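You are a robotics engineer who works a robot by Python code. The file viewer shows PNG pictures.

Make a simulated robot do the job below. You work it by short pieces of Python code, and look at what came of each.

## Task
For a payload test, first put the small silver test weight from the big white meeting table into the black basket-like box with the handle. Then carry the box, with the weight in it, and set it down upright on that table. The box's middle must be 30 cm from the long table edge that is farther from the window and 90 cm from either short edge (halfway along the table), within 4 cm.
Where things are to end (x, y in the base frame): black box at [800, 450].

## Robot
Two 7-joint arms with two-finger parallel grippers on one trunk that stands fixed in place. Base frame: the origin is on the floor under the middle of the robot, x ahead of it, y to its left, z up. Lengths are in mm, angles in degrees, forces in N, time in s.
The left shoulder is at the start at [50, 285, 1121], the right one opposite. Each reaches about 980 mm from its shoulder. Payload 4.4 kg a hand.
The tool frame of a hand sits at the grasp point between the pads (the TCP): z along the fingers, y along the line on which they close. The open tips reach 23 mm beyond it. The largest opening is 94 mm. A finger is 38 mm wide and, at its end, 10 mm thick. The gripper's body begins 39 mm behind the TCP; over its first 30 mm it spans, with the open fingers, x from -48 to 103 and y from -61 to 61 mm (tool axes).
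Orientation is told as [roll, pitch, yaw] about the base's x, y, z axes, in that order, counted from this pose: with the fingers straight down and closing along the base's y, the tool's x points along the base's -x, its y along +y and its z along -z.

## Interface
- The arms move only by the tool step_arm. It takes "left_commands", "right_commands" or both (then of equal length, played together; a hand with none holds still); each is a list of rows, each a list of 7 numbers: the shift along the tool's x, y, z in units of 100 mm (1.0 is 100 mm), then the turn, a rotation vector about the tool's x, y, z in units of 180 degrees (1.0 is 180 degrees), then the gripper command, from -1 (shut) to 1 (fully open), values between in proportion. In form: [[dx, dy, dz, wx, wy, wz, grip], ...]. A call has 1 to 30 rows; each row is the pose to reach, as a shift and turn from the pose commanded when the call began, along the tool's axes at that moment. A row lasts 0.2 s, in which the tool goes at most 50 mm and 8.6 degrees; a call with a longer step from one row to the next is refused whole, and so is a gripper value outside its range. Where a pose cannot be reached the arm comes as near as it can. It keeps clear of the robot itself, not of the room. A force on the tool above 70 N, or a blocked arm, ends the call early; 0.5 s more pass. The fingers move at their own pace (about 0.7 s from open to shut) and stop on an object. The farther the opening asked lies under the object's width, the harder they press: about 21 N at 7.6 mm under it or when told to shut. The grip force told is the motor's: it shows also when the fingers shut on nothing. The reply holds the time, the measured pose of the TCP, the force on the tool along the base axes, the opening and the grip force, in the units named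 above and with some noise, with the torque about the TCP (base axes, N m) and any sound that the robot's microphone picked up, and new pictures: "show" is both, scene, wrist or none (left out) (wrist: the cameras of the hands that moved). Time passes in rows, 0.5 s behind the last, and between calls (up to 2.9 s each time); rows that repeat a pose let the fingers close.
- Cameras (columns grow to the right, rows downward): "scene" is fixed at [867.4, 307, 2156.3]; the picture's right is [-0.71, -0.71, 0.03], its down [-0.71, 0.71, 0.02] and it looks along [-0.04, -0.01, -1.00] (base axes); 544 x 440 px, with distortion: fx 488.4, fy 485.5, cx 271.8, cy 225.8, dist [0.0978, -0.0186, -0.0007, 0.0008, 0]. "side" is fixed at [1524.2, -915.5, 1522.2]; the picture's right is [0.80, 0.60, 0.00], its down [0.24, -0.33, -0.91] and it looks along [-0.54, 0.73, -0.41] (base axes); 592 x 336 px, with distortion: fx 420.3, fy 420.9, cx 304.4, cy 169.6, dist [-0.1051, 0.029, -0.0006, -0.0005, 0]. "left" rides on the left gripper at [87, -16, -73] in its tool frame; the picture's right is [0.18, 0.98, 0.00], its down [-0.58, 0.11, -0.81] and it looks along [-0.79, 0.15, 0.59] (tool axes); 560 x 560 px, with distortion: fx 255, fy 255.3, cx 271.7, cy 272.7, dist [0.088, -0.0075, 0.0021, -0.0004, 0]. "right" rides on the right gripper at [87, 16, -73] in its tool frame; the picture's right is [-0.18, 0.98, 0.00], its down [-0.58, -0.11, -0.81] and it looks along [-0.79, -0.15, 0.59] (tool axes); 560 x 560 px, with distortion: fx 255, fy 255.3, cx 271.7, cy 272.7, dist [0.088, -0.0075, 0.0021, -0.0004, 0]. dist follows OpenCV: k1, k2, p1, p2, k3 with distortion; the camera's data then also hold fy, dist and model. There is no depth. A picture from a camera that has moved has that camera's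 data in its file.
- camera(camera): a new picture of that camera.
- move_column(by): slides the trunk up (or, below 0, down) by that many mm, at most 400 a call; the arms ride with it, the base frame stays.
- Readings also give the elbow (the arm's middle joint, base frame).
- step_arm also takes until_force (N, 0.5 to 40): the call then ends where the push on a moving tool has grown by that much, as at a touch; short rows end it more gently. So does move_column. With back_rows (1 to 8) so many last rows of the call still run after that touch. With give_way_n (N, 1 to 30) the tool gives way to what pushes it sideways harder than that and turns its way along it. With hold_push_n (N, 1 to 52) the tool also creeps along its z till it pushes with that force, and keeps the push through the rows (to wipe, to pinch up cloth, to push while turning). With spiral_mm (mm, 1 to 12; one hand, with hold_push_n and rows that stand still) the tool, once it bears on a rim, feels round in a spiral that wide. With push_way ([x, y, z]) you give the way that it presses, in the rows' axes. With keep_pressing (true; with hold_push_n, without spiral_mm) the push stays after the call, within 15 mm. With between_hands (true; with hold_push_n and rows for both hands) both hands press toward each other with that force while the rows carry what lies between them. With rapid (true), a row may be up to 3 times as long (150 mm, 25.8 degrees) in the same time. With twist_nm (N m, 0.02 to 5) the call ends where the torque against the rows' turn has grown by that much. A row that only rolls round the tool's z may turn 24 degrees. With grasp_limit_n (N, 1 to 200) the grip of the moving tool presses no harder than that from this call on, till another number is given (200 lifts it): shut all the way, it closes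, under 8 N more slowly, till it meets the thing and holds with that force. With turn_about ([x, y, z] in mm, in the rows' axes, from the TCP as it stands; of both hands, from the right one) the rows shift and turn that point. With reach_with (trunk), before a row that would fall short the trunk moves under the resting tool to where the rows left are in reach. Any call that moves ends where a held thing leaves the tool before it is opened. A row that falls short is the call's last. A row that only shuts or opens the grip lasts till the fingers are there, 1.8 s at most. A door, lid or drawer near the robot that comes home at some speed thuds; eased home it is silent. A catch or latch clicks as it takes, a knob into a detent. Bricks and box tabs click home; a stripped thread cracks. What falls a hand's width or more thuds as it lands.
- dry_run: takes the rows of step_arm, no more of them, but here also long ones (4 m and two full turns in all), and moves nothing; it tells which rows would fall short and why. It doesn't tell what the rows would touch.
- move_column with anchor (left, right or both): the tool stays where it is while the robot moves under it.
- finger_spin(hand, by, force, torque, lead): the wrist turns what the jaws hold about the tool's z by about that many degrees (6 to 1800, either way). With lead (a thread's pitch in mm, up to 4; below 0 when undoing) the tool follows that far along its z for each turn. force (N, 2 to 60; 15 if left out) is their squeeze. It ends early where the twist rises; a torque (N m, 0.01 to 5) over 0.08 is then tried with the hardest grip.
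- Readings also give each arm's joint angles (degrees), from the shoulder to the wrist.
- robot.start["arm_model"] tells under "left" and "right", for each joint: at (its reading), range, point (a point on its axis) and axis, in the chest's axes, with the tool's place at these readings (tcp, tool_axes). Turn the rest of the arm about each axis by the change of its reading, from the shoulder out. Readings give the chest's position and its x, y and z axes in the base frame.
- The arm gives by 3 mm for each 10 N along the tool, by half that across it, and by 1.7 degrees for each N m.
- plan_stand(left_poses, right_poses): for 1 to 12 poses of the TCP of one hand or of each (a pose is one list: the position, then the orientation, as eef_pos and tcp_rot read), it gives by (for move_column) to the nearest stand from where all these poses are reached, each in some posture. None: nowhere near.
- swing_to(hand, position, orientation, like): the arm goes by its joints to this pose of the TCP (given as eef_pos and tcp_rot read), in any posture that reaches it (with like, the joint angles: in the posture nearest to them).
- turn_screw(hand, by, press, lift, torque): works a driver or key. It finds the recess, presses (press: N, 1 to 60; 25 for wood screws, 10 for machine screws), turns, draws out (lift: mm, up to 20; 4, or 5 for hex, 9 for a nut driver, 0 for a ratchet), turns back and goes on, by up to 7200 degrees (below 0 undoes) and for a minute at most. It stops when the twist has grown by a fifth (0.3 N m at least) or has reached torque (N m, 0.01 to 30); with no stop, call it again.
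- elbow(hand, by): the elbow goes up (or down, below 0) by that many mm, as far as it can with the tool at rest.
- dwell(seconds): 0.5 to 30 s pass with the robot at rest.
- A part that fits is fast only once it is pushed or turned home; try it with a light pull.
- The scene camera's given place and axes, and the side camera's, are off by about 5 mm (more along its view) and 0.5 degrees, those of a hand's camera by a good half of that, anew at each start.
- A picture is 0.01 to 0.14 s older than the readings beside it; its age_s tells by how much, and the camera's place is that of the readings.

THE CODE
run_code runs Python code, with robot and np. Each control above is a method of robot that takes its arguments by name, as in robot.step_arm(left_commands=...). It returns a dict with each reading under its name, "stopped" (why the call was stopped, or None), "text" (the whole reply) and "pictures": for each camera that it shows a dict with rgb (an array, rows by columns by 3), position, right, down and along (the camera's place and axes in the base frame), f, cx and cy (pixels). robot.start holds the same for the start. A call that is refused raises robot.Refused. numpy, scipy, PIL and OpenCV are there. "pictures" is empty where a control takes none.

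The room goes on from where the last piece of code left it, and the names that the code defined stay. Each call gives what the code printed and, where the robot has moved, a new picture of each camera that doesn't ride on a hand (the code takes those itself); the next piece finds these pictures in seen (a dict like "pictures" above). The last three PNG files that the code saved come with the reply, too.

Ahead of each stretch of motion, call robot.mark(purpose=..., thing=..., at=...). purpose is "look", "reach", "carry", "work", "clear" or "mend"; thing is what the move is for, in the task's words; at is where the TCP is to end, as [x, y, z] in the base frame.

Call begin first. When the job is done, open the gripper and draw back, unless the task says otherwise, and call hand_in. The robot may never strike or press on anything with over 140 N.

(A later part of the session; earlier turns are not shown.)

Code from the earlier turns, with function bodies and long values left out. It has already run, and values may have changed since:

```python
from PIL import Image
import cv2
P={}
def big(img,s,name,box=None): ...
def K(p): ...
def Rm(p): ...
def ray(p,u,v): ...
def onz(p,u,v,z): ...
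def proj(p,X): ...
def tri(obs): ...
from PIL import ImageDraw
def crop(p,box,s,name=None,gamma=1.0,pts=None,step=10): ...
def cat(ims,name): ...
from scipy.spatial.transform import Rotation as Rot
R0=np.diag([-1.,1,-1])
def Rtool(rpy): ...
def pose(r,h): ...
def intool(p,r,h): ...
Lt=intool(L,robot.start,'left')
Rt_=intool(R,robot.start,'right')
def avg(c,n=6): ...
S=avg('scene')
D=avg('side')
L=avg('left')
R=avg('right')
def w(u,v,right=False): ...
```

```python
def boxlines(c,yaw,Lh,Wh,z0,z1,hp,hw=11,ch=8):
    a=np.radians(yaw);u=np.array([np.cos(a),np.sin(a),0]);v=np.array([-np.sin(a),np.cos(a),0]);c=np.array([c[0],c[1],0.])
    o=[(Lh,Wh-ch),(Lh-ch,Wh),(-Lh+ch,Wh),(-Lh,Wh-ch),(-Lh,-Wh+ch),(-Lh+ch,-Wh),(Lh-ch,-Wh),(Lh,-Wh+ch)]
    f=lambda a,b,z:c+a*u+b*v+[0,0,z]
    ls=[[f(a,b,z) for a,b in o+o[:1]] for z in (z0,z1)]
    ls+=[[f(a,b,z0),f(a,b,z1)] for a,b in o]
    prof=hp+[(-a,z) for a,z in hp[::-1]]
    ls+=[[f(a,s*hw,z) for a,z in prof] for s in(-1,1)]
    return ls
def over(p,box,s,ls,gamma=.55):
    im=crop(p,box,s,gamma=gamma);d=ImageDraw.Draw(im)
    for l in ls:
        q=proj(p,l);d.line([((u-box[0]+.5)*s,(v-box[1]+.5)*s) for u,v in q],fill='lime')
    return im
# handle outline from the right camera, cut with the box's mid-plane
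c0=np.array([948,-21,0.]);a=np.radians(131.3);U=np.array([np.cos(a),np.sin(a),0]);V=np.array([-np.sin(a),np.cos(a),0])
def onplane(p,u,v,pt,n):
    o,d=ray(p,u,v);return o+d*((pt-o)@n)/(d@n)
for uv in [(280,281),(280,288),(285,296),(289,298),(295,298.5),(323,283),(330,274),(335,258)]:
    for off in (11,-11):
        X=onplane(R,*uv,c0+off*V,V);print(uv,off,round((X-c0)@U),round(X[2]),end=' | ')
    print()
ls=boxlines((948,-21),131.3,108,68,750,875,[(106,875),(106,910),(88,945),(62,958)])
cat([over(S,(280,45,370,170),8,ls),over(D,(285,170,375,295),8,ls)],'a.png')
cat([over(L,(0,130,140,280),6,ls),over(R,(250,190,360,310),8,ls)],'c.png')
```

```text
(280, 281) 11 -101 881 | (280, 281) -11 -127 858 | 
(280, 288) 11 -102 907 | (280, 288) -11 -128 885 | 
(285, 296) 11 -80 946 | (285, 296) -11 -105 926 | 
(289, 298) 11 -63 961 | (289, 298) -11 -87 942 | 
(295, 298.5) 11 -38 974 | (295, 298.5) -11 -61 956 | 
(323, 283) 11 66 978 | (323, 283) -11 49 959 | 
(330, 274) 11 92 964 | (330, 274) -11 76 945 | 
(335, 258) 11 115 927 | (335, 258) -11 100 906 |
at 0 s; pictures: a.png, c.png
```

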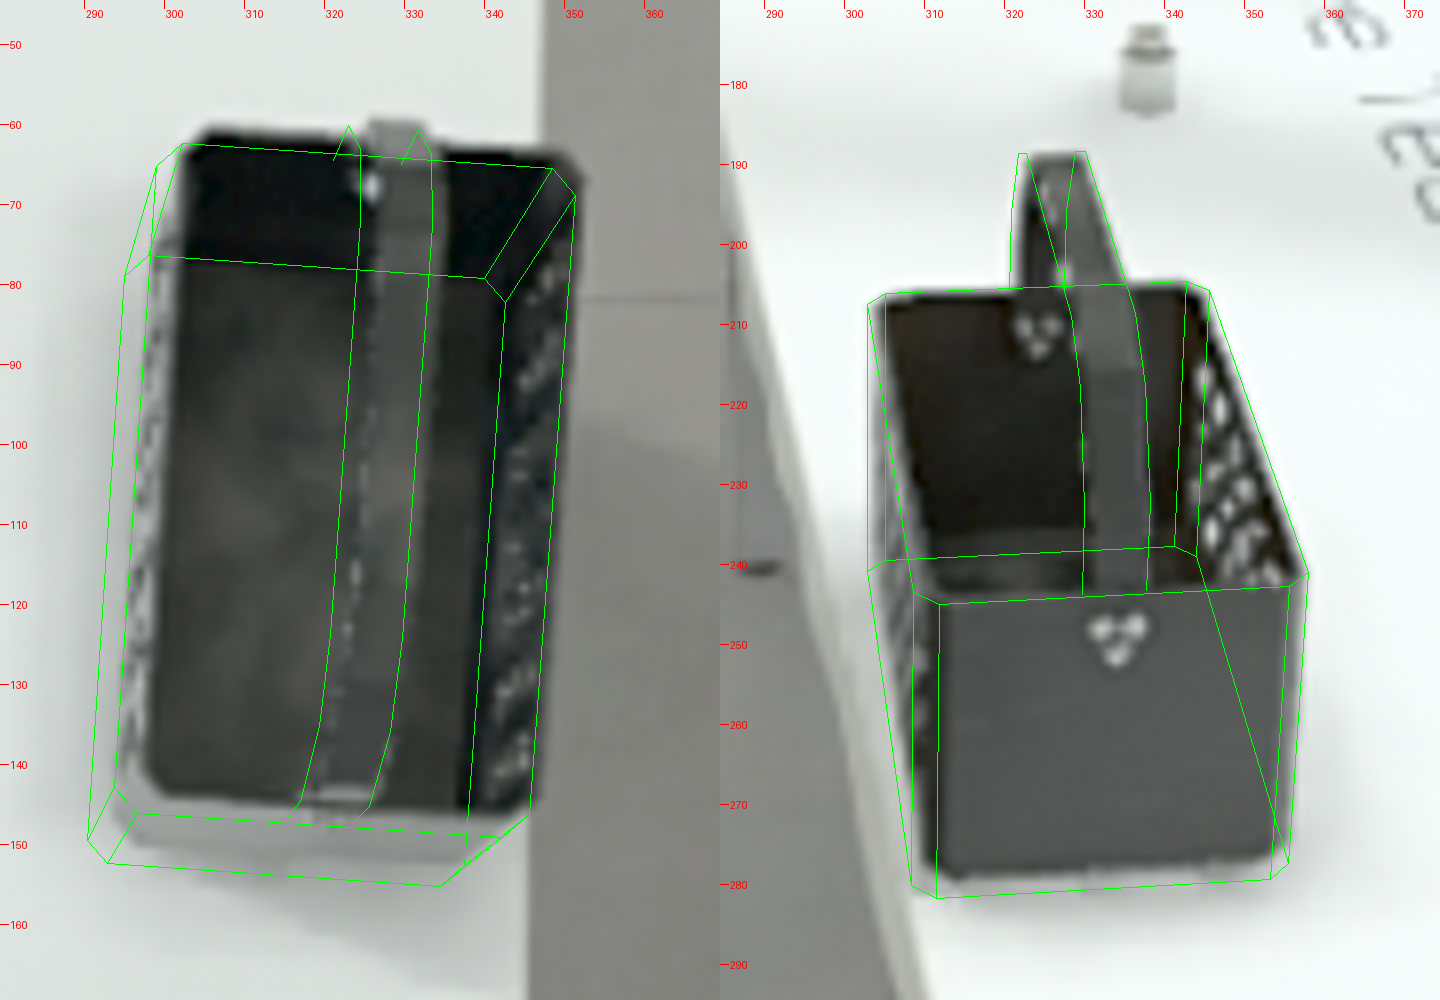

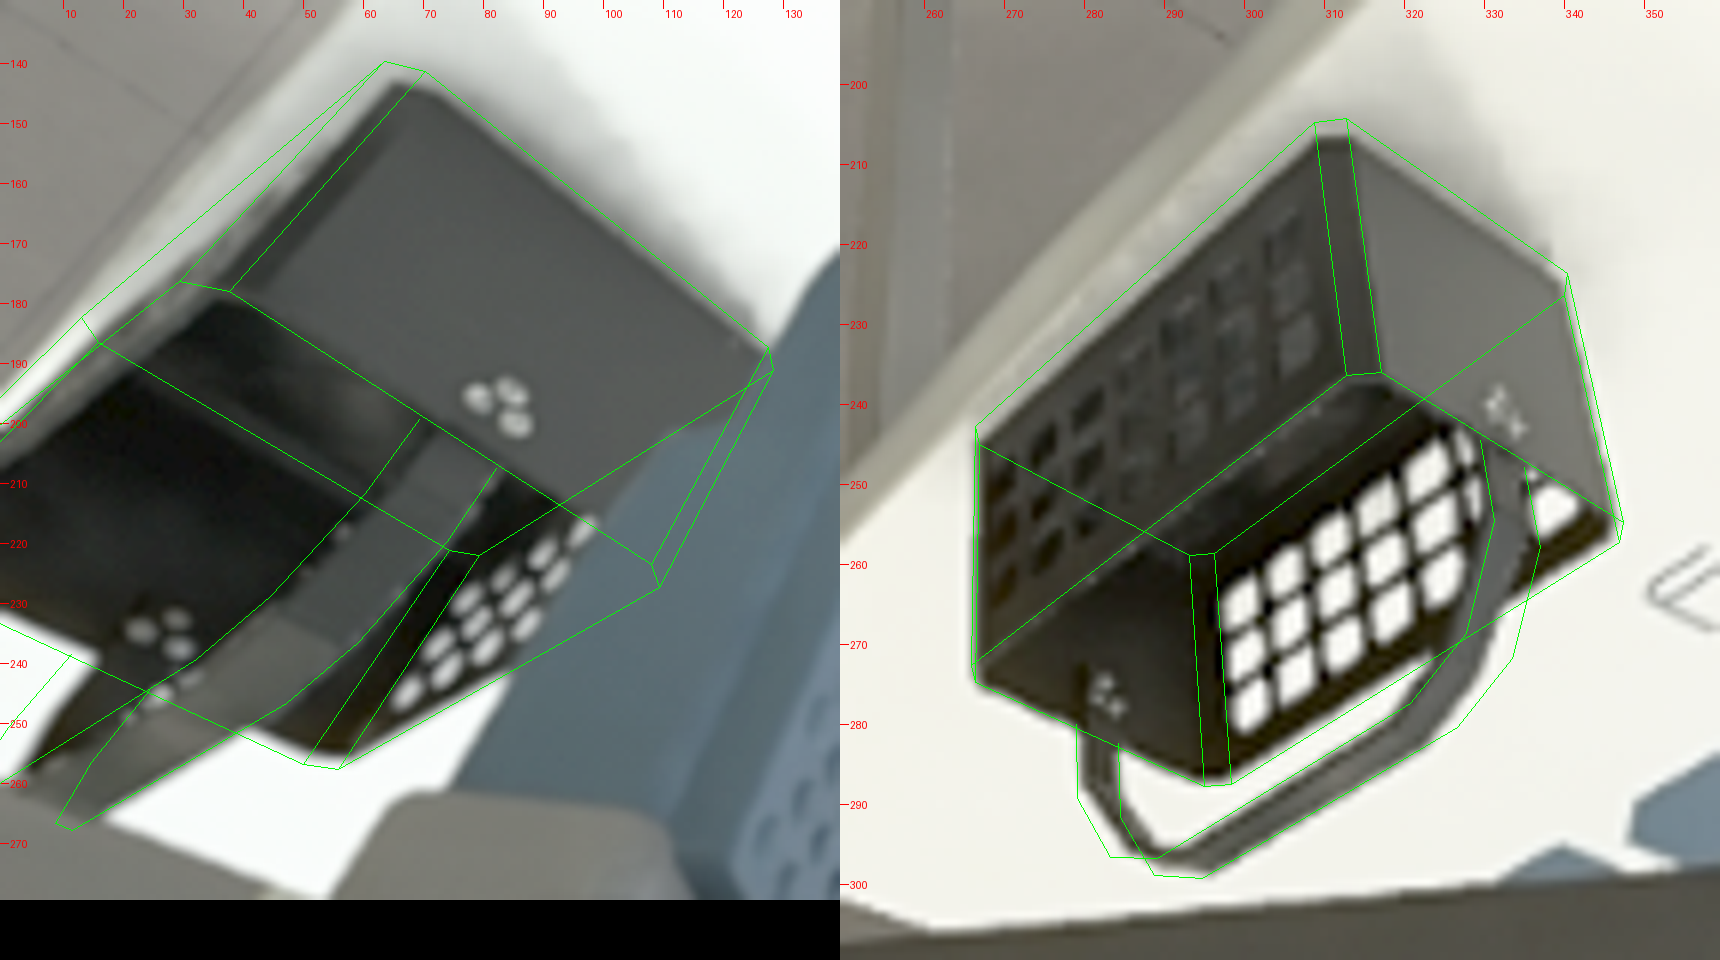

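```python
from scipy.optimize import least_squares
def rect(p,z,x0=300,x1=1700,y0=-300,y1=1200,s=2.):
    X,Y=np.meshgrid(np.arange(x0,x1,s),np.arange(y0,y1,s));W=np.stack([X.ravel(),Y.ravel(),np.full(X.size,z)],1)
    c=(W-p['position'])@Rm(p).T;xn=c[:,0]/c[:,2];yn=c[:,1]/c[:,2];r2=xn**2+yn**2;k1,k2,p1,p2,k3=p['dist']
    f=1+k1*r2+k2*r2**2;xd=xn*f+2*p1*xn*yn+p2*(r2+2*xn**2);yd=yn*f+p1*(r2+2*yn**2)+2*p2*xn*yn
    u=xd*p['f']+p['cx'];v=yd*p['fy']+p['cy'];bad=(c[:,2]<=0)|(r2>2.6);u[bad]=-10
    g=cv2.cvtColor(p['rgb'],cv2.COLOR_RGB2GRAY).astype(np.float32)
    return cv2.remap(g,u.reshape(X.shape).astype(np.float32),v.reshape(X.shape).astype(np.float32),cv2.INTER_CUBIC,borderValue=0)
cams={'S':S,'D':D,'L':L,'R':R};Z0=755
rc={k:rect(p,Z0) for k,p in cams.items()}
Image.fromarray(np.clip(np.vstack([np.hstack([rc['S'],rc['D']]),np.hstack([rc['L'],rc['R']])]),0,255).astype(np.uint8)).save('a.png')
g=np.clip(rc['S'],0,255).astype(np.uint8)
cs=cv2.goodFeaturesToTrack(cv2.GaussianBlur(g,(0,0),2),200,.02,18,blockSize=9)[:,0]
obs=[];h=18;m=12
for x,y in cs.astype(int):
    X=np.array([300+2*x,-300+2*y,Z0])
    if X[0]+X[1]<1200 or min(x,y)<h+m or x>700-h-m-1 or y>750-h-m-1: continue
    T=rc['S'][y-h:y+h+1,x-h:x+h+1]
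    if T.min()<5: continue
    o={'S':proj(S,X)[0]}
    for k in 'DLR':
        I=rc[k][y-h-m:y+h+m+1,x-h-m:x+h+m+1]
        res=cv2.matchTemplate(I,T,cv2.TM_CCOEFF_NORMED);j,i=np.unravel_index(res.argmax(),res.shape)
        if res.max()>.88 and 0<i<2*m and 0<j<2*m:
            di=.5*(res[j,i-1]-res[j,i+1])/(res[j,i-1]-2*res[j,i]+res[j,i+1]);dj=.5*(res[j-1,i]-res[j+1,i])/(res[j-1,i]-2*res[j,i]+res[j+1,i])
            o[k]=proj(cams[k],X+[2*(i+di-m),2*(j+dj-m),0])[0]
    if len(o)>1: obs.append((X,o))
print(len(obs),{k:sum(k in o for X,o in obs) for k in 'DLR'})
def adj(p,d):
    q=dict(p);Rr=Rot.from_rotvec(np.radians(d[3:])).as_matrix();q['position']=p['position']+d[:3]
    for k in ['right','down','along']:q[k]=Rr@p[k]
    return q
extra=[{'S':(267,294),'D':(338,172.7),'L':(295.3,122),'R':(540.5,119)},{'L':(82.5,196.5),'R':(332.5,241),'D':(324.3,211)},{'L':(27,235),'R':(283,276.5),'D':(334,249),'S':(325.5,66.5)}]
e0=np.array([[687,444,795],[878,62,855],[1018,-98,855.]])
def res(x):
    cc={k:adj(cams[k],x[6*i:6*i+6]) for i,k in enumerate('SDLR')};z=x[24];E=x[25:34].reshape(3,3);XY=x[34:].reshape(-1,2);r=[]
    for k in 'SDLR':
        idx=[i for i,(X,o) in enumerate(obs) if k in o]
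        if idx: r+=list(((proj(cc[k],np.c_[XY[idx],np.full(len(idx),z)])-np.array([obs[i][1][k] for i in idx]))/.4).ravel())
    for e,o in zip(E,extra):
        for k in o: r+=list((proj(cc[k],e)[0]-o[k])/.5)
    r+=list(x[:24]/np.array([4,4,4,.35,.35,.35]*2+[2,2,2,.2,.2,.2]*2));return np.array(r)
x0=np.r_[np.zeros(24),Z0,e0.ravel(),np.array([X[:2] for X,o in obs]).ravel()]
sol=least_squares(res,x0,loss='soft_l1',x_scale='jac');x=sol.x
print(x[:24].reshape(4,6).round(2),x[24],x[25:34].reshape(3,3).round(1),np.sqrt(np.mean(sol.fun**2)))
cor={k:x[6*i:6*i+6] for i,k in enumerate('SDLR')};ZT=x[24]
S2,D2,L2,R2=[adj(cams[k],cor[k]) for k in 'SDLR']
```

```text
81 {'D': 63, 'L': 68, 'R': 21}
[[-0.8   1.24  6.72  0.41 -0.02  0.13]
 [-0.72  0.28 -0.3  -0.07  0.1  -0.16]
 [-0.61 -0.99  0.11  0.01 -0.15 -0.07]
 [ 1.09  0.54 -1.    0.11  0.    0.03]] 749.334955423887 [[ 686.9  448.9  791.4]
 [ 877.5   61.2  855.4]
 [1017.7  -95.5  855.2]] 0.6559831277373535
at 0 s; pictures: a.png
```

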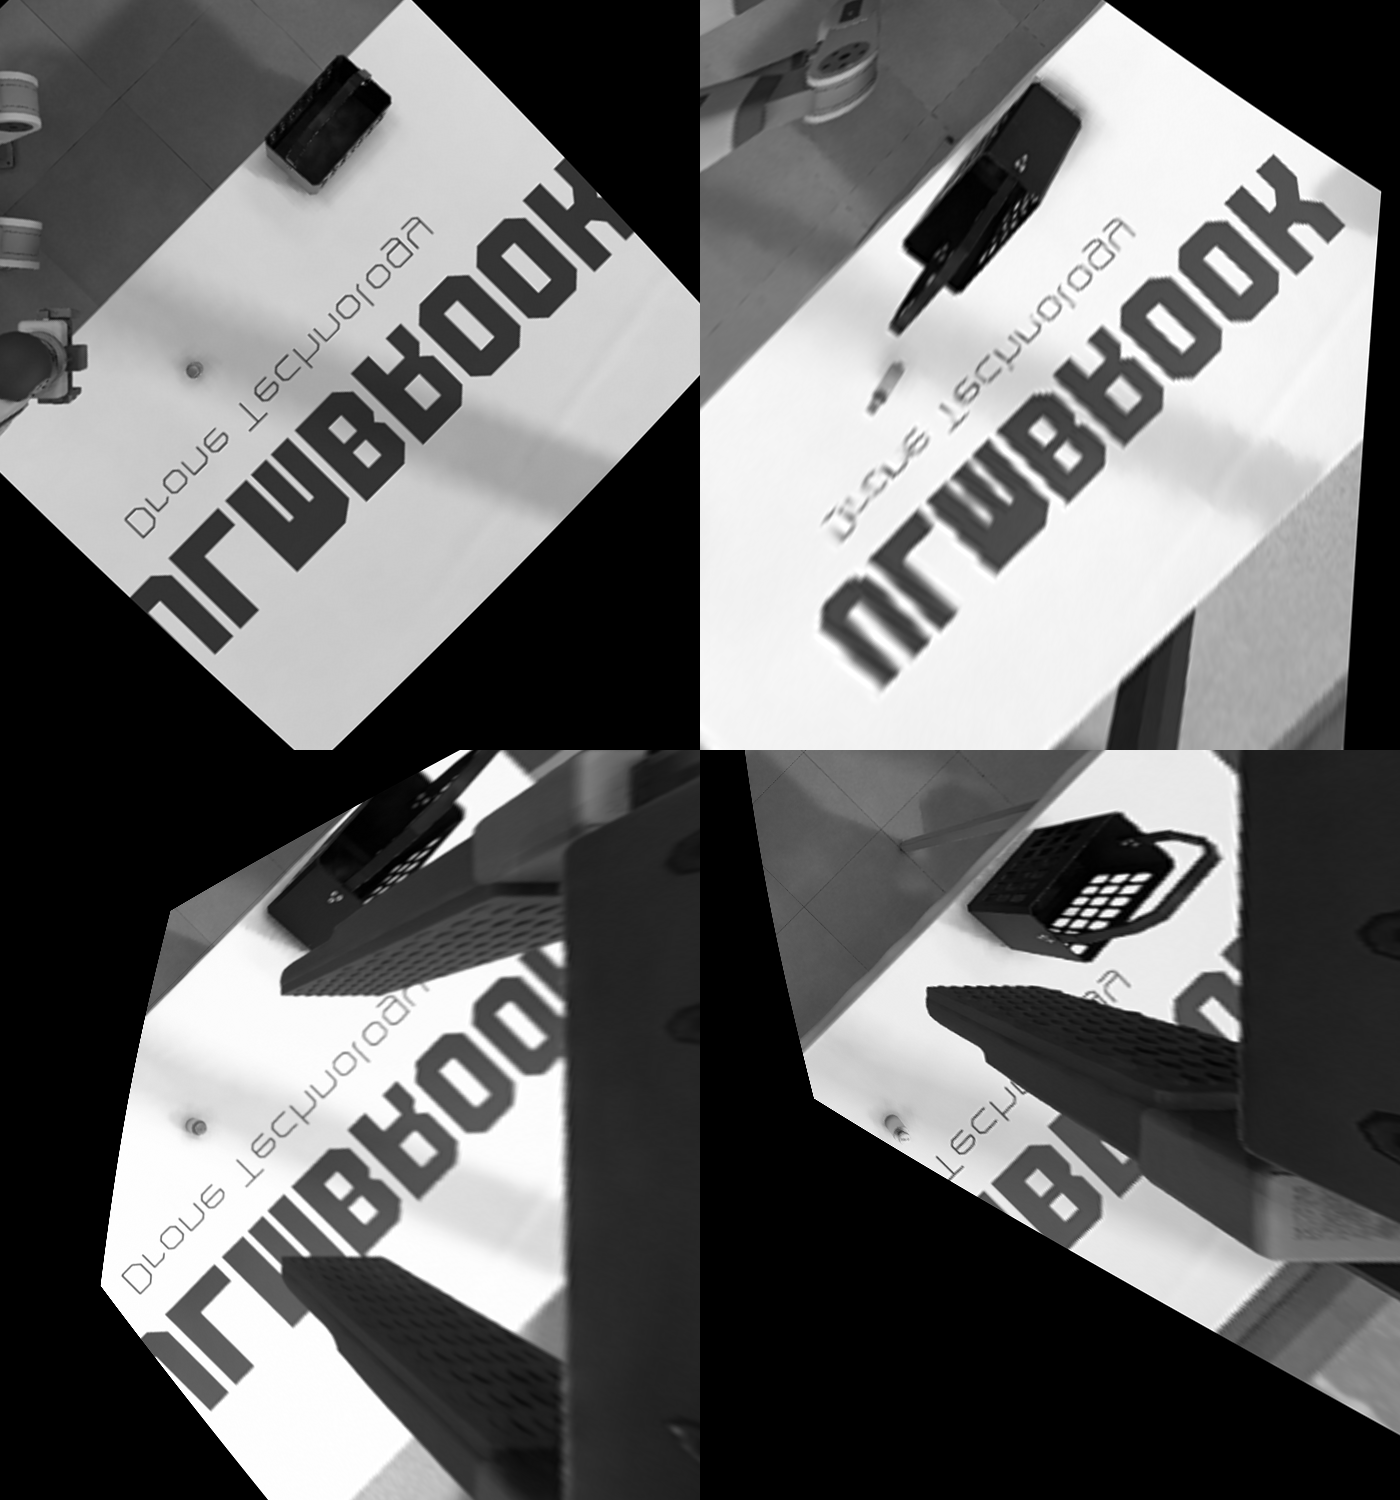

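```python
ls=boxlines((947.5,-19.5),131.5,106,64,756,875,[(104,875),(104,903),(80,942),(50,957)],hw=10,ch=7)
cat([over(S2,(280,45,370,170),8,ls),over(D2,(285,170,375,295),8,ls)],'a.png')
cat([over(L2,(0,130,140,280),6,ls),over(R2,(250,190,360,310),8,ls)],'c.png')
def circ(c,r,z): return [[c[0]+r*np.cos(t),c[1]+r*np.sin(t),z] for t in np.linspace(0,2*np.pi,25)]
wc=(687,449)
wl=[circ(wc,14.5,750),circ(wc,14.5,778),circ(wc,10.5,792)]
cat([over(S2,(252,275,282,310),14,wl,1),over(D2,(323,160,353,195),14,wl,1),over(L2,(280,98,310,133),14,wl,1),over(R2,(515,95,555,130),14,wl,1)],'b.png')
print([onz(S2,u,v,750).round() for u,v in [(347.5,50),(345.3,160),(344,300)]],[onz(D2,u/2.5-.3,v/2.5-.3,750).round() for u,v in [(678,315),(1072,296),(805,838),(1479,628)]],onz(R2,(1089-784)/1.4,403/1.4,750).round())
```

```text
[array([1019., -203.,  750.]), array([800.,  18., 750.]), array([513., 308., 750.])] [array([-39., 864., 750.]), array([ 655., 1568.,  750.]), array([1111., -289.,  750.]), array([1633.,  503.,  750.])] [1196. -395.  750.]
at 0 s; pictures: a.png, c.png, b.png
```

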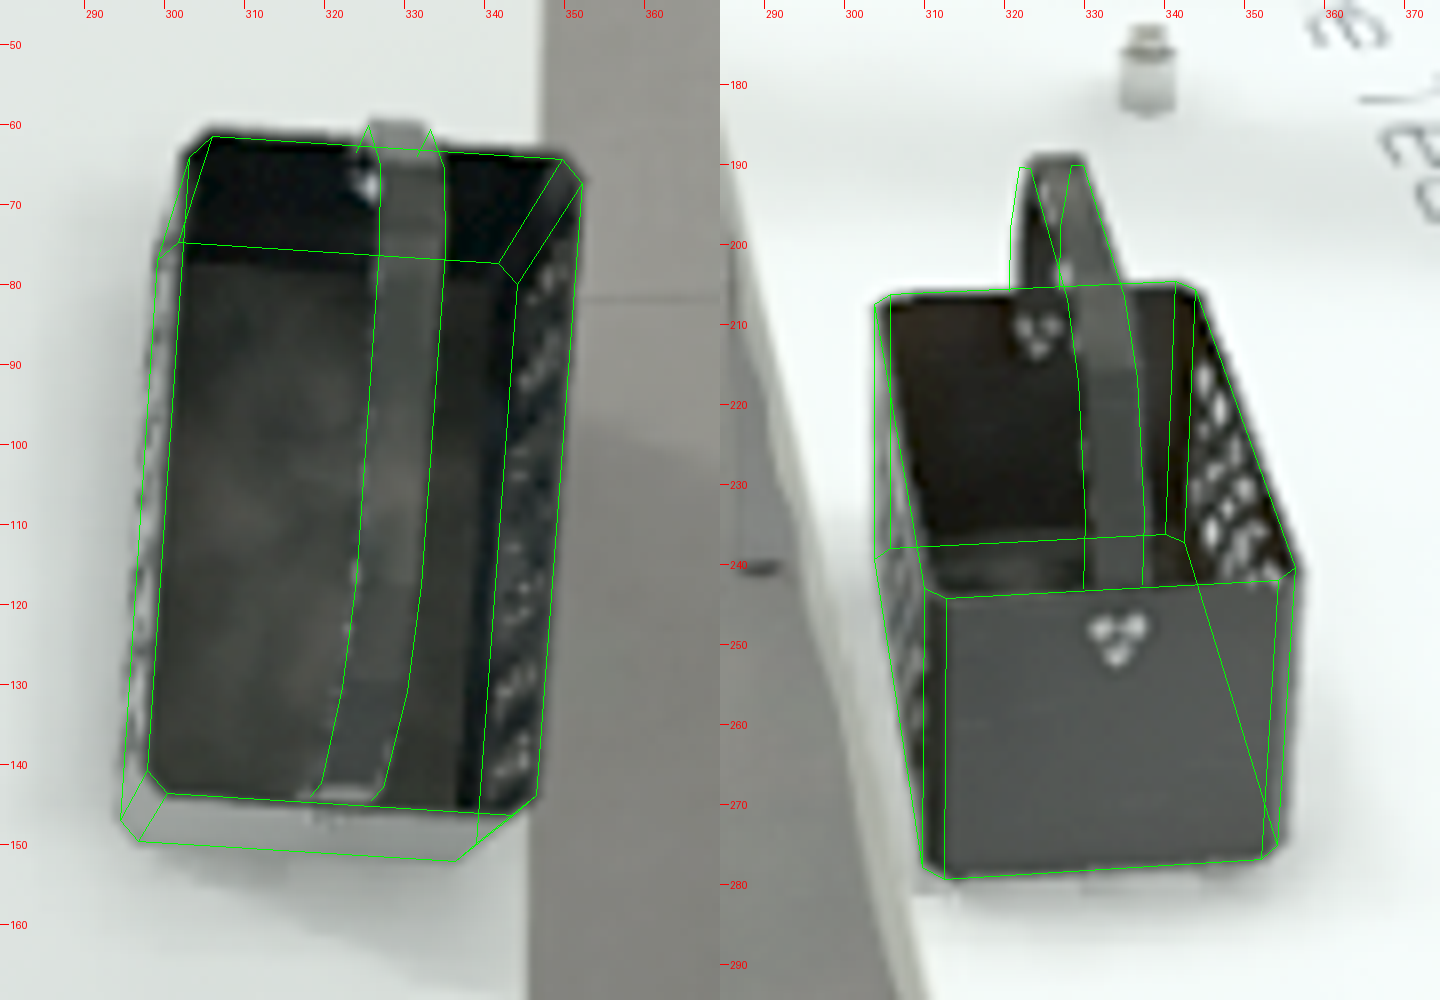

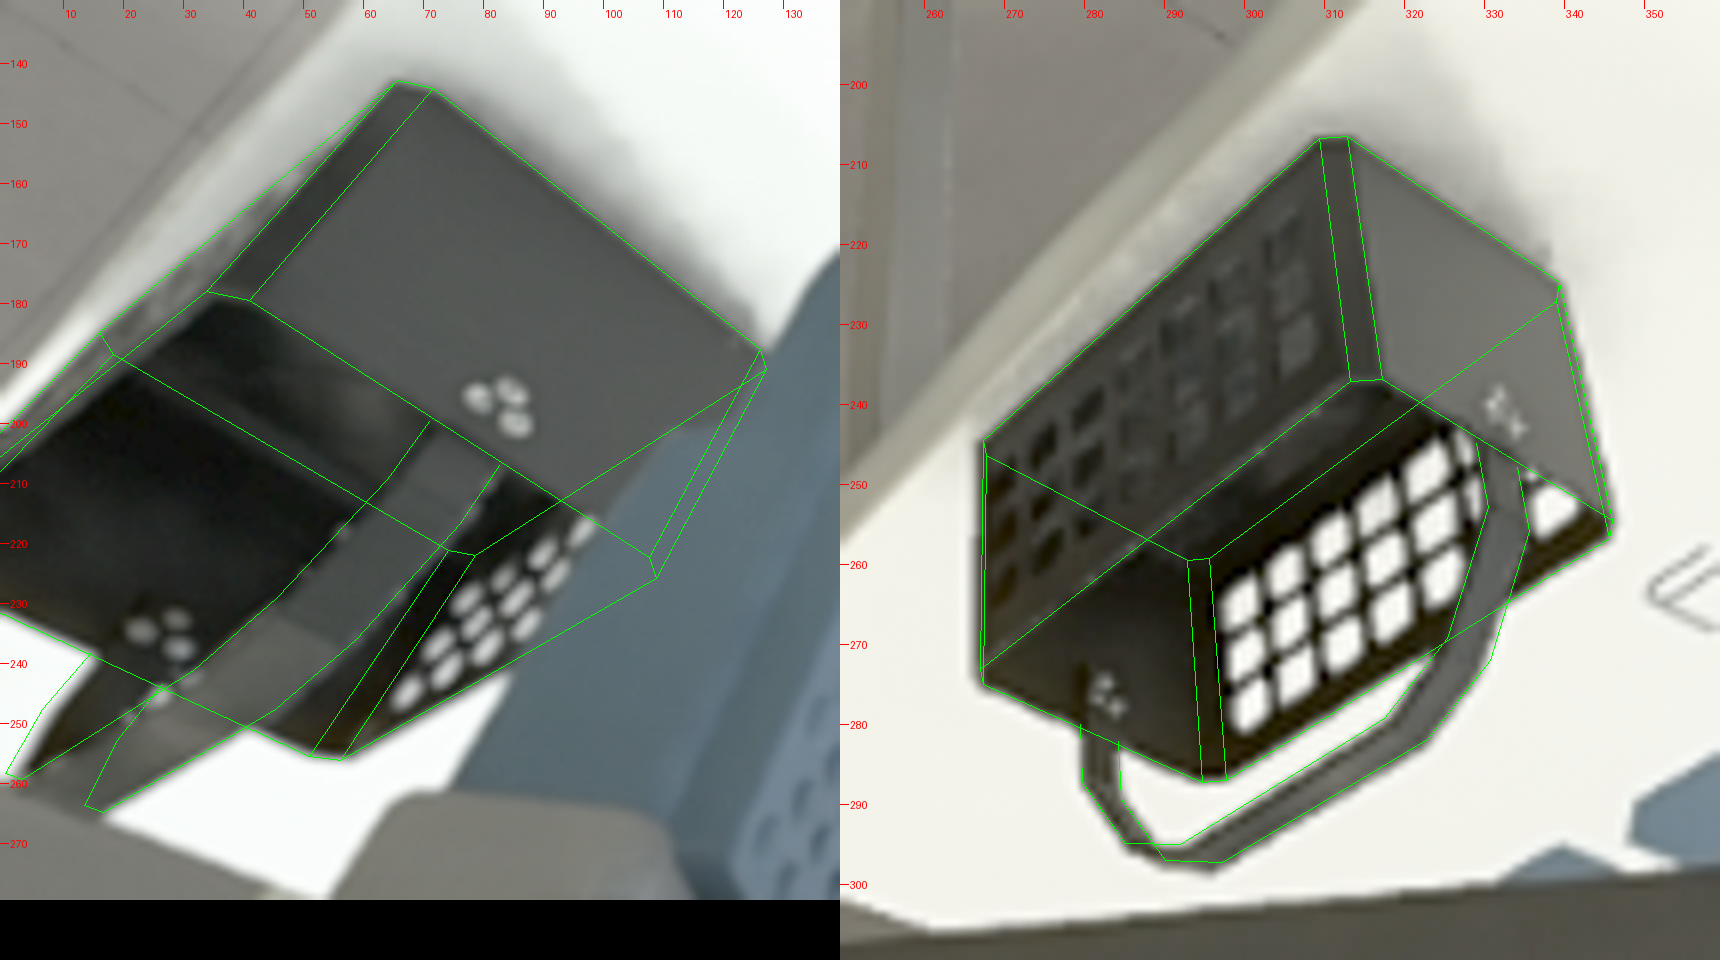

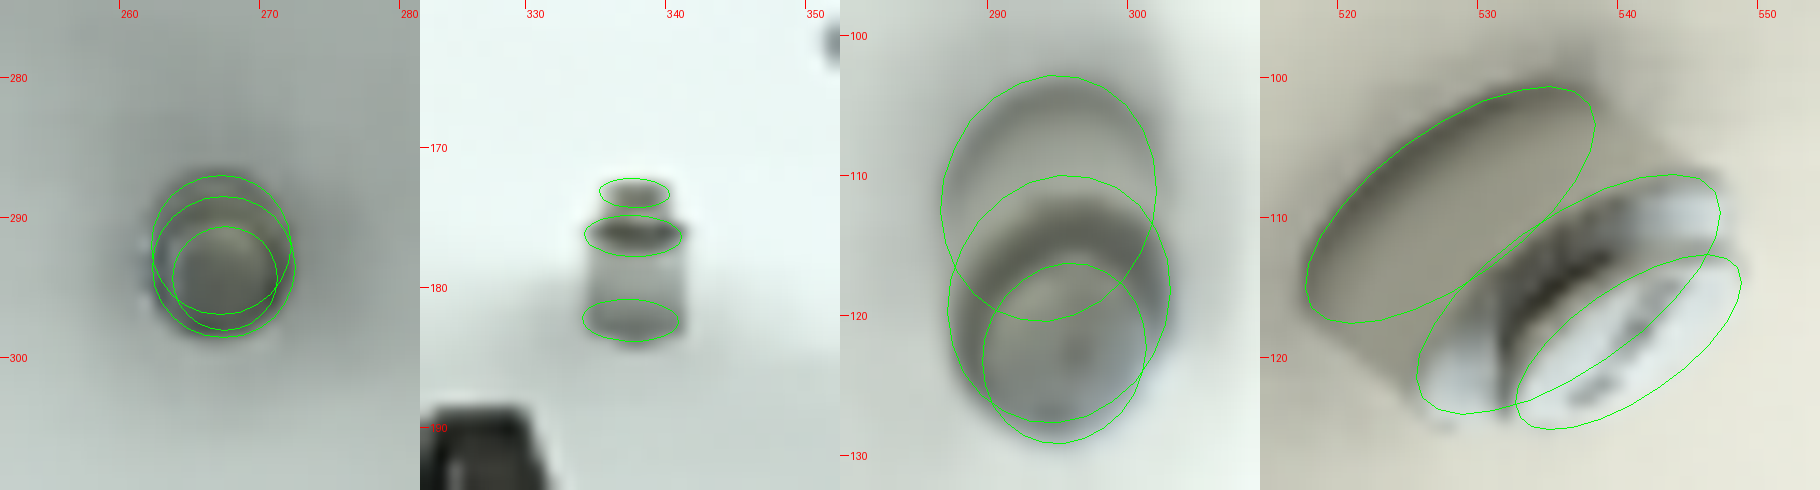

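```python
def gparts(w):
    return [(-19,19,w/2,w/2+11,0,23),(-19,19,-w/2-11,-w/2,0,23),(-20,20,w/2,w/2+15,-39,0),(-20,20,-w/2-15,-w/2,-39,0),
            (-29,29,-45,45,-86,-39),(-48,-26,-15,15,-78,-39),(72,104,-31,0,-92,-60),(25,80,-22,0,-94,-84)]
def boxedges(b):
    x0,x1,y0,y1,z0,z1=b;o=[(x0,y0),(x1,y0),(x1,y1),(x0,y1),(x0,y0)]
    return [[(x,y,z) for x,y in o] for z in (z0,z1)]+[[(x,y,z0),(x,y,z1)] for x,y in o[:4]]
def glines(t,Rt,w):
    ls=sum([boxedges(b) for b in gparts(w)],[])+[circ((0,0),36,z) for z in(-88,-120)]+[circ((0,0),42,-162)]
    return [np.array(l,float)@Rt.T+t for l in ls]
gl=glines(*pose(robot.start,'left'),94);gr=glines(*pose(robot.start,'right'),94)
cat([over(S2,(305,312,410,420),8,gl,.7),over(D2,(270,10,330,90),11,gl,.7),over(D2,(170,0,225,90),9,gr,.7)],'a.png')
BC=np.array([947.5,-19.5,0]);BY=131.5
def boxpts(BC,BY):
    a=np.radians(BY);U=np.array([np.cos(a),np.sin(a),0]);V=np.array([-np.sin(a),np.cos(a),0]);pts=[]
    def seg(p,q,st=3):
        p=np.array(p,float);q=np.array(q,float);return list(np.linspace(p,q,int(np.linalg.norm(q-p)/st)+2))
    Lh,Wh,ch=104,62,7
    o=[(Lh,Wh-ch),(Lh-ch,Wh),(-Lh+ch,Wh),(-Lh,Wh-ch),(-Lh,-Wh+ch),(-Lh+ch,-Wh),(Lh-ch,-Wh),(Lh,-Wh+ch),(Lh,Wh-ch)]
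    for z in np.arange(875,780,-6):
        for p,q in zip(o[:-1],o[1:]):pts+=seg((*p,z),(*q,z),3 if z==875 else 6)
    n=len(pts)
    hp=[(102,845),(102,903),(80,941),(50,958)];prof=hp+[(-a,z) for a,z in hp[::-1]]
    for v in(-10,0,10):
        for p,q in zip(prof[:-1],prof[1:]):pts+=seg((p[0],v,p[1]),(q[0],v,q[1]))
    pts=np.array(pts);return BC+np.outer(pts[:,0],U)+np.outer(pts[:,1],V)+np.outer(pts[:,2],[0,0,1]),U,V,n
BP,U,V,nb=boxpts(BC,BY)
def clear(t,Rt,w,pts=None,detail=False):
    pts=BP if pts is None else pts
    q=(pts-t)@Rt;ds=[]
    for b in gparts(w):
        lo=np.array(b[::2]);hi=np.array(b[1::2]);d=np.maximum(lo-q,q-hi)
        ds.append((np.linalg.norm(np.maximum(d,0),axis=1)+np.minimum(d.max(1),0)).min())
    zc=np.clip(q[:,2],-162,-100);ds.append((np.sqrt(q[:,0]**2+q[:,1]**2+(q[:,2]-zc)**2)-42).min())
    return np.round(ds,1) if detail else min(ds)
def Rh(yaw,tilt,roll=0):  # heading, forward tilt of the fingers, side roll
    return Rot.from_euler('ZYX',[yaw,-tilt,roll],degrees=True).as_matrix()@R0
from scipy.optimize import differential_evolution
def cost(x,marg=7,reach=812):
    t=BC+x[0]*U+x[1]*V+[0,0,x[2]];Rt=Rh(*x[3:]);wr=t-162*Rt[:,2]
    d=np.hypot(*(wr[:2]-[50,285]));c=clear(t,Rt,40)
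    return (t+23*Rt[:,2])[2]+10*max(0,marg-c)+5*max(0,d-reach)
for rl in (0.01,20):
  for yr in ((-60,0),(0,60),(-200,-60)):
    o=differential_evolution(cost,[(0,95),(-20,55),(820,920),yr,(-45,55),(-rl,rl)],seed=1,maxiter=60,popsize=12,polish=False)
    x=o.x;t=BC+x[0]*U+x[1]*V+[0,0,x[2]];print(x.round(1),round(o.fun,1),t.round(),clear(t,Rh(*x[3:]),40,detail=True))
```

```text
[ 76.4  54.1 894.8 -31.   37.1   0. ] 876.5 [856.   2. 895.] [ 8.   7.1  8.  17.8 10.1 26.  71.7 84.1 46.9]
[ 57.3  21.2 880.9  30.8  49.9  -0. ] 867.0 [894.   9. 881.] [14.2 23.3  7.6  6.9  8.8  7.8 49.9 55.4 36.2]
[  94.1   20.5  865.1 -139.1  -34.9    0. ] 846.2 [870.  37. 865.] [25.8  9.8  8.1 10.   7.1  7.1 20.5 31.2 27.5]
[ 71.   55.  851.3 -51.   13.2  12.5] 829.4 [859.  -3. 851.] [14.3  7.1  7.3 12.   8.1 19.3 54.5 53.9 25.2]
[ 39.7  25.2 883.7  31.4  49.9  -9.3] 869.1 [902.  -6. 884.] [30.7 15.9 13.4  7.   7.1 11.3 51.9 57.5 38.2]
[  55.5   25.5  877.  -142.2  -38.2    9.7] 859.2 [892.   5. 877.] [16.4 16.8  8.3  8.9 10.5 14.  16.5 33.8 33.9]
at 0 s; pictures: a.png
```

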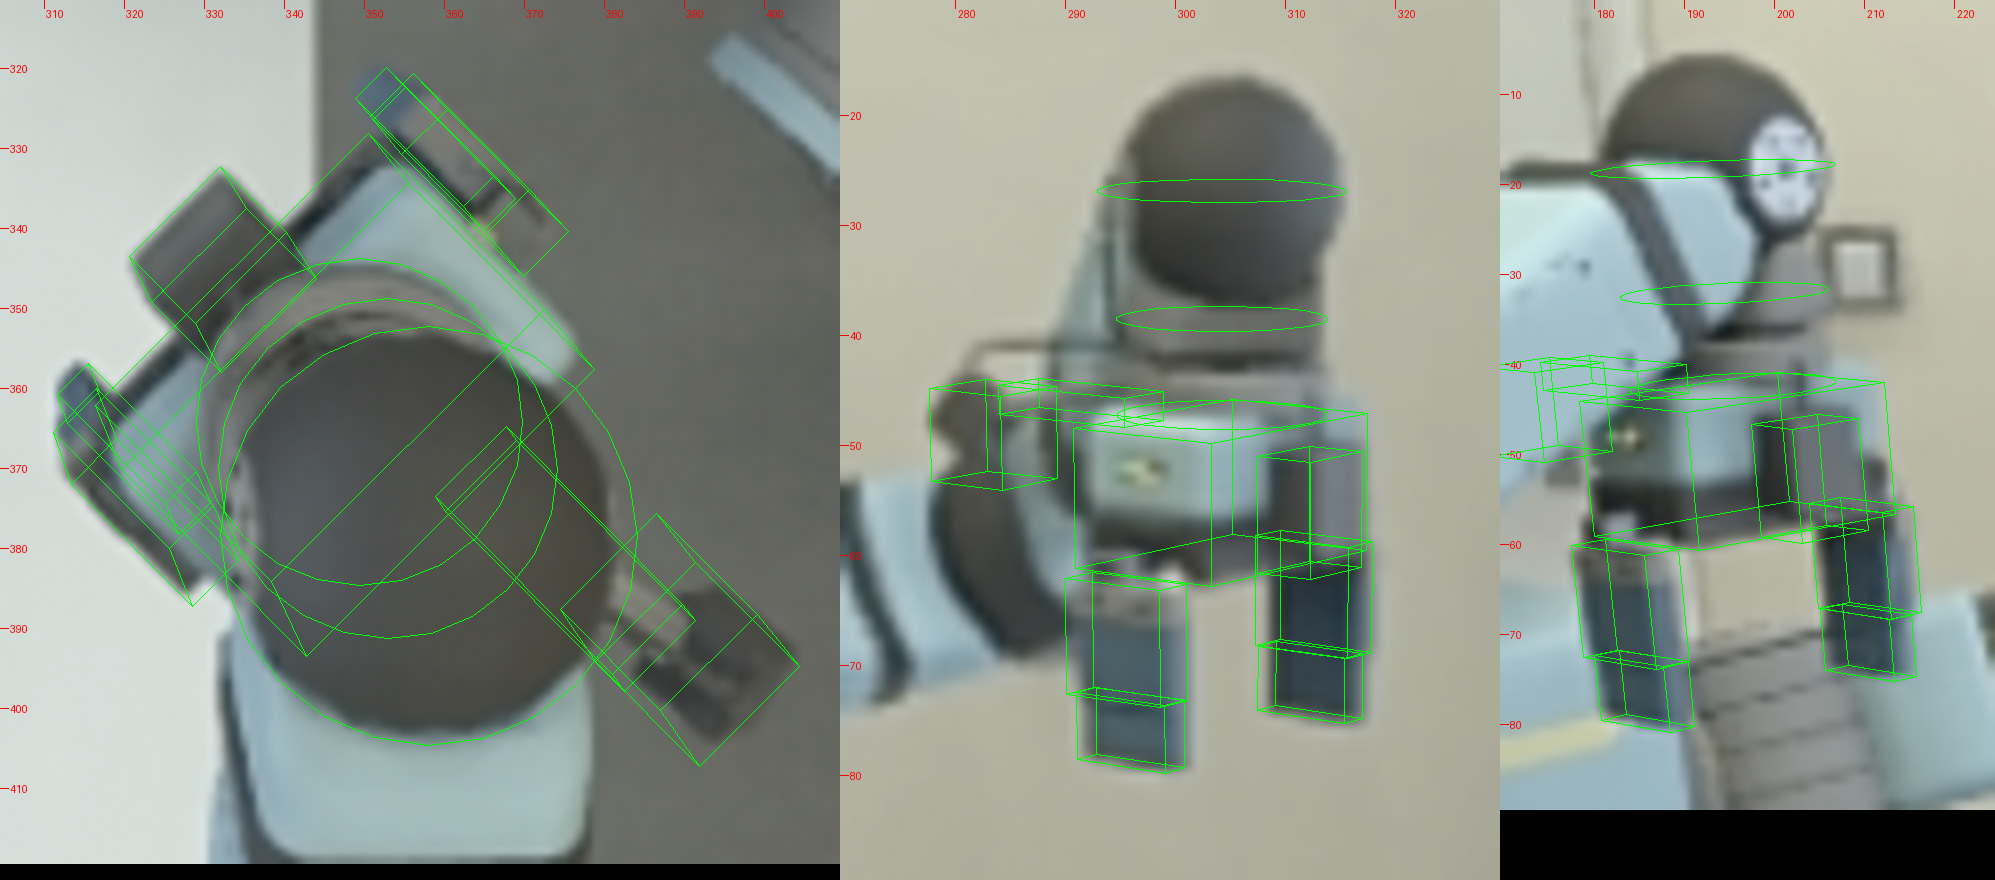

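```python
AM=robot.start['arm_model']['left']
def fk(q,zc=0):
    T=np.eye(4);pts=[]
    for a,a0,p,ax in zip(q,AM['at'],AM['point'],AM['axis']):
        pts.append((T@np.r_[p,1])[:3]+[0,0,zc])
        ax=np.array(ax)/np.linalg.norm(ax);Rr=Rot.from_rotvec(np.radians(a-a0)*ax).as_matrix();M=np.eye(4);M[:3,:3]=Rr;M[:3,3]=p-Rr@p;T=T@M
    return (T@np.r_[AM['tcp'],1])[:3]+[0,0,zc],T[:3,:3]@np.array(AM['tool_axes']).T,np.array(pts)
for e in (2,10,15,20,30):
    q=list(AM['at']);q[3]=e;t,Rt,pp=fk(q);print(e,np.linalg.norm(pp[5]-pp[1]).round(1),np.linalg.norm(t-pp[5]).round(1))
from scipy.optimize import minimize
def ev(x,w):
    t=BC+x[0]*U+x[1]*V+[0,0,x[2]];Rt=Rh(*x[3:]);wr=t-162*Rt[:,2]
    d=np.hypot(*(wr[:2]-[50,285]));c=clear(t,Rt,w,BPn,True)
    tips=np.array([[sx*19,sy*(w/2+11),23] for sx in(-1,1) for sy in(-1,1)])@Rt.T+t-BC
    ins=np.r_[98-np.abs(tips@U),56-np.abs(tips@V)]
    low=(t+23*Rt[:,2])[2]-8*abs(Rt[2,0])
    return t,Rt,d,c,ins,low
BPn=BP[((BP-BC)@U>-30)]
def clear(t,Rt,w,pts=None,detail=False):
    pts=BP if pts is None else pts
    q=(pts-t)@Rt;ds=[]
    for b in gparts(w):
        lo=np.array(b[::2]);hi=np.array(b[1::2]);d=np.maximum(lo-q,q-hi)
        ds.append((np.linalg.norm(np.maximum(d,0),axis=1)+np.minimum(d.max(1),0)).min())
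    zc=np.clip(q[:,2],-162,-100);ds.append((np.sqrt(q[:,0]**2+q[:,1]**2+(q[:,2]-zc)**2)-42).min())
    return np.array(ds) if detail else min(ds)
rng=np.random.default_rng(0);out=[]
import time;t0=time.time()
while time.time()-t0<45:
    yaw=rng.choice([rng.uniform(-40,70),rng.uniform(-200,-110)]);sg=1 if yaw>-90 else -1
    x0=np.array([rng.uniform(40,75),rng.uniform(20,38),rng.uniform(860,900),yaw,sg*rng.uniform(10,40),-sg*rng.uniform(0,25)])
    def con(x):
        t,Rt,d,c,ins,low=ev(x,36);return np.r_[816-d,c-5,ins]
    o=minimize(lambda x:ev(x,36)[5],x0,method='SLSQP',constraints={'type':'ineq','fun':con},options={'maxiter':50,'eps':.2})
    if con(o.x).min()>-.5: out.append((o.fun,o.x))
out.sort(key=lambda a:a[0])
print(len(out))
for f,x in out[:60:2]: print(round(f,1),x.round(1),ev(x,36)[3].round())
```

```text
2 820.7 162.0
10 820.5 162.0
15 818.3 162.0
20 814.6 162.0
30 802.5 162.0
22
-51052.9 [ 9.76000e+01 -1.50000e+00 -5.10423e+04  4.54640e+03  4.96000e+02
 -4.93230e+03] [51826. 51794. 51817. 51782. 51758. 51767. 51836. 51809. 51750.]
-763.9 [ 111.9   16.6 -751.9 -154.2 -230.4  473.3] [1533. 1505. 1523. 1493. 1469. 1473. 1555. 1523. 1463.]
841.5 [  58.3   26.1  865.1 -141.1  -30.2   11.2] [16. 16.  5.  5.  5.  8.  5. 20. 23.]
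841.8 [  56.7   27.2  865.3 -139.6  -29.6   12.5] [15. 17.  5.  5.  5.  9.  5. 20. 23.]
841.8 [  56.7   27.2  865.3 -139.7  -29.6   12.5] [15. 17.  5.  5.  5.  9.  5. 20. 23.]
841.8 [  57.4   25.9  865.3 -135.9  -26.9   15.1] [17. 16.  8.  5.  5.  9.  5. 19. 20.]
841.9 [  57.4   26.1  865.3 -136.7  -27.5   14.5] [17. 16.  8.  5.  5.  9.  5. 19. 20.]
842.1 [  57.4   25.1  865.3 -130.5  -22.8   18.6] [20. 15. 12.  5.  5. 10.  8. 18. 15.]
844.3 [ 56.3  26.2 867.4  41.5  34.9 -11. ] [17. 17.  5.  5.  5.  5. 57. 56. 30.]
844.3 [ 56.2  26.2 867.4  41.5  34.8 -11. ] [17. 17.  5.  5.  5.  5. 57. 56. 30.]
845.8 [  59.8   21.1  868.8 -147.4  -37.9    4.3] [20. 14.  5.  5.  5.  6.  7. 25. 29.]
at 0 s; pictures: none, as the robot has not moved
```

```python
def rpy(Rt): return Rot.from_matrix(Rt@R0).as_euler('xyz',degrees=True)
for rollmax in (0,6,12):
  for reach in (814,818):
    best=None
    for k in range(6):
        x0=np.array([rng.uniform(55,70),rng.uniform(20,30),rng.uniform(870,885),rng.uniform(30,50),rng.uniform(30,42),0])
        def con(x):
            t,Rt,d,c,ins,low=ev(x,30);return np.r_[reach-d,c-5,ins]
        o=minimize(lambda x:ev(x,30)[5],x0,method='SLSQP',bounds=[(20,90),(0,50),(840,900),(0,70),(5,55),(-rollmax-.01,.01)],constraints={'type':'ineq','fun':con},options={'maxiter':60,'eps':.2})
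        if con(o.x).min()>-.5 and (best is None or o.fun<best.fun):best=o
    if best is not None: print(rollmax,reach,round(best.fun,1),best.x.round(1),ev(best.x,30)[3].round())
xr=np.array([62,22,871,38,39,-4]);tr,Rr,d,c,_,_=ev(xr,30);print(tr,d,c.round())
def Rside(h,s,pitch=0): return Rh(h,90-pitch)@Rot.from_euler('z',90*s,degrees=True).as_matrix()
th=BC+15*U+3*V+[0,0,958]
for s in (1,-1):
    Rs=Rside(15,s);print(s,'tool x',Rs[:,0].round(2),clear(th,Rs,50,BP,True).round())
    print(robot.plan_stand(left_poses=[list(tr)+list(rpy(Rr)),list(th)+list(rpy(Rs)),[788,459,958]+list(rpy(Rs)),[687,449,811]+list(rpy(Rh(20,38)))]))
```

```text
0 814 848.5 [ 60.3  18.4 870.8  28.   42.5  -0. ] [15. 24.  7.  5.  5.  5. 48. 50. 31.]
0 818 846.9 [ 60.4  18.8 869.5  29.6  40.9  -0. ] [15. 24.  8.  5.  5.  5. 48. 50. 31.]
6 814 847.1 [ 58.6  22.9 869.9  34.2  38.5  -5.9] [18. 20.  9.  5.  5.  5. 53. 54. 31.]
6 818 845.2 [ 61.   23.3 868.   39.2  38.8  -6. ] [16. 21.  6.  5.  5.  5. 55. 54. 32.]
12 814 845.0 [ 55.6  26.6 868.   41.5  34.9 -12. ] [21. 17.  5.  5.  5.  5. 57. 56. 31.]
12 818 843.5 [ 57.1  25.8 866.7  41.5  34.8 -10. ] [19. 18.  5.  5.  5.  5. 57. 55. 30.]
[889.94053115  12.35761363 871.        ] 820.5334243778651 [15. 23.  9.  7.  7.  3. 53. 55. 32.]
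1 tool x [-0.26  0.97 -0.  ] [25. 25. 25. 25. 15. 40. 21. 46. 41.]
{'stopped': None, 'text': 'by: None', 'by': None, 'pictures': {}}
-1 tool x [ 0.26 -0.97 -0.  ] [25. 25. 25. 25. 15.  6. 79. 79. 41.]
{'stopped': None, 'text': 'by: None', 'by': None, 'pictures': {}}
at 0 s; pictures: scene, side
```

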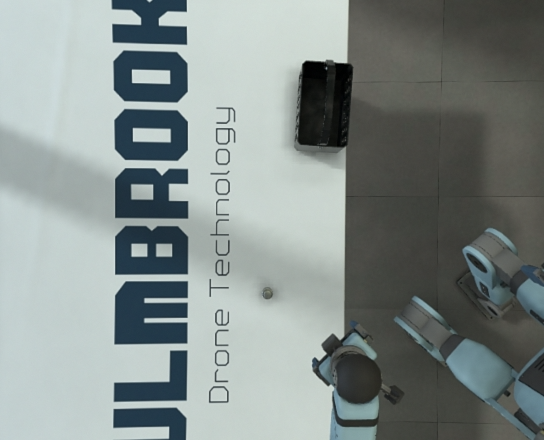

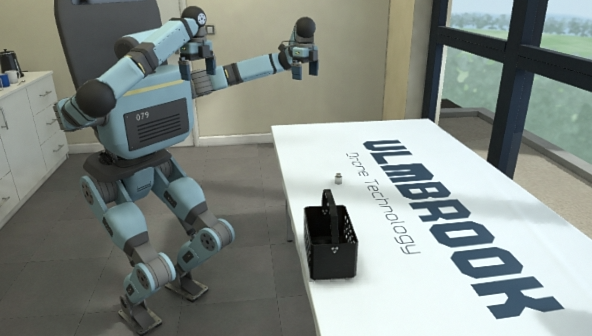

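```python
def ps(*poses): return robot.plan_stand(left_poses=[list(map(float,t))+list(map(float,rpy(Rr))) for t,Rr in poses])['by']
def wd(t,Rt): return round(float(np.hypot(*((t-162*Rt[:,2])[:2]-[50,285]))),1)
for x in ([60.3,18.4,870.8,28,42.5,0],[60.4,18.8,869.5,29.6,40.9,0],[58.6,22.9,869.9,34.2,38.5,-5.9],[55.6,26.6,868,41.5,34.9,-12],[60,20,875,28,45,-3],[60,20,875,28,48,-6],[60,20,875,25,52,-6]):
    t,Rt,d,c,_,_=ev(np.array(x),30);print(x,round(d,1),ps((t,Rt)))
for h in (15,10,5,0):
  for s in (1,-1):
    Rs=Rside(h,s);print(h,s,wd(th,Rs),clear(th,Rs,50,BP).round(),ps((th,Rs)),ps(([788,459,958],Rs)))
print(ps(([687,449,811],Rh(20,41))))
```

```text
[60.3, 18.4, 870.8, 28, 42.5, 0] 813.9 None
[60.4, 18.8, 869.5, 29.6, 40.9, 0] 818.1 None
[58.6, 22.9, 869.9, 34.2, 38.5, -5.9] 814.0 None
[55.6, 26.6, 868, 41.5, 34.9, -12] 814.1 None
[60, 20, 875, 28, 45, -3] 803.8 None
[60, 20, 875, 28, 48, -6] 793.9 None
[60, 20, 875, 25, 52, -6] 784.8 None
15 1 803.1 15.0 None 0.0
15 -1 803.1 6.0 None 0.0
10 1 794.6 11.0 None 0.0
10 -1 794.6 2.0 None 0.0
5 1 787.3 7.0 None 0.0
5 -1 787.3 -1.0 None 0.0
0 1 781.3 3.0 None 0.0
0 -1 781.3 -3.0 None 0.0
0.0
at 0 s; pictures: scene, side
```

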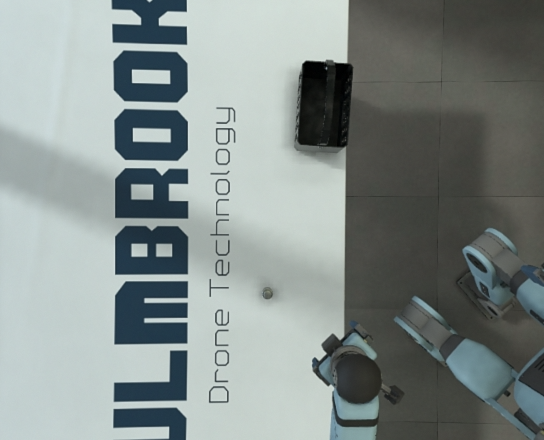

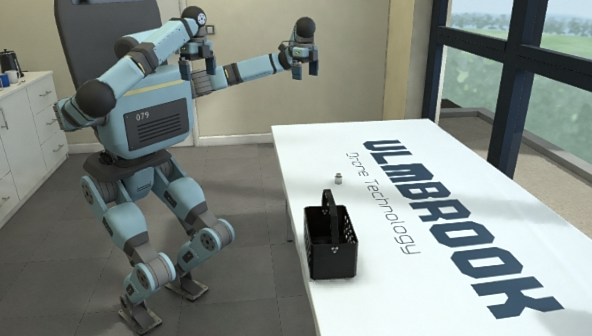

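```python
CT,CR=pose(robot.start,'left')
def row(t,Rt,g,T0=None,R0_=None):
    T0=CT if T0 is None else T0;R0_=CR if R0_ is None else R0_
    return [float(a) for a in list(R0_.T@(np.array(t)-T0)/100)+list(Rot.from_matrix(R0_.T@Rt).as_rotvec()/np.pi)+[g]]
dirn=np.array([.947,-.32,0])
for back in (0,10,20,30,40,60,80,100):
    Rs=Rside(5,1);t=th-back*dirn;print(back,wd(t,Rs),ps((t,Rs)))
t,Rt,d,c,_,_=ev(np.array([60.3,18.4,870.8,28,42.5,0]),30)
print(robot.dry_run(left_commands=[row([687,449,900],Rh(20,42),0),row(t+[0,0,130],Rt,0),row(t,Rt,0)]))
for s in(1,-1):
    print(robot.dry_run(left_commands=[row(th-[100,0,0],Rside(15,s),0),row(th,Rside(15,s),0)]))
```

```text
0 787.3 None
10 777.3 -100.0
20 767.3 -100.0
30 757.4 -100.0
40 747.4 -100.0
60 727.5 -100.0
80 707.6 -100.0
100 687.7 -100.0
{'stopped': None, 'text': 'left hand would fall short: row 3 (row 3: the arm is stretched; short by 30.0 mm and 0.0 degrees; the last pose is in reach with the trunk moved by -50.0 mm; with reach_with the robot looks for a place from which the rows are in reach)', 'left hand would fall short': 'row 3 (row 3: the arm is stretched; short by 30.0 mm and 0.0 degrees; the last pose is in reach with the trunk moved by -50.0 mm; with reach_with the robot looks for a place from which the rows are in reach)', 'pictures': {}}
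{'stopped': None, 'text': 'every row is in reach', 'every row is in reach': '', 'pictures': {}}
{'stopped': None, 'text': 'left hand would fall short: row 2 (row 2: joint 7 at its end (1 is at the shoulder); short by 27.0 mm and 0.0 degrees; another posture of the arm reaches the last pose; with reach_with the robot looks for a place from which the rows are in reach)', 'left hand would fall short': 'row 2 (row 2: joint 7 at its end (1 is at the shoulder); short by 27.0 mm and 0.0 degrees; another posture of the arm reaches the last pose; with reach_with the robot looks for a place from which the rows are in reach)', 'pictures': {}}
at 0 s; pictures: scene, side
```

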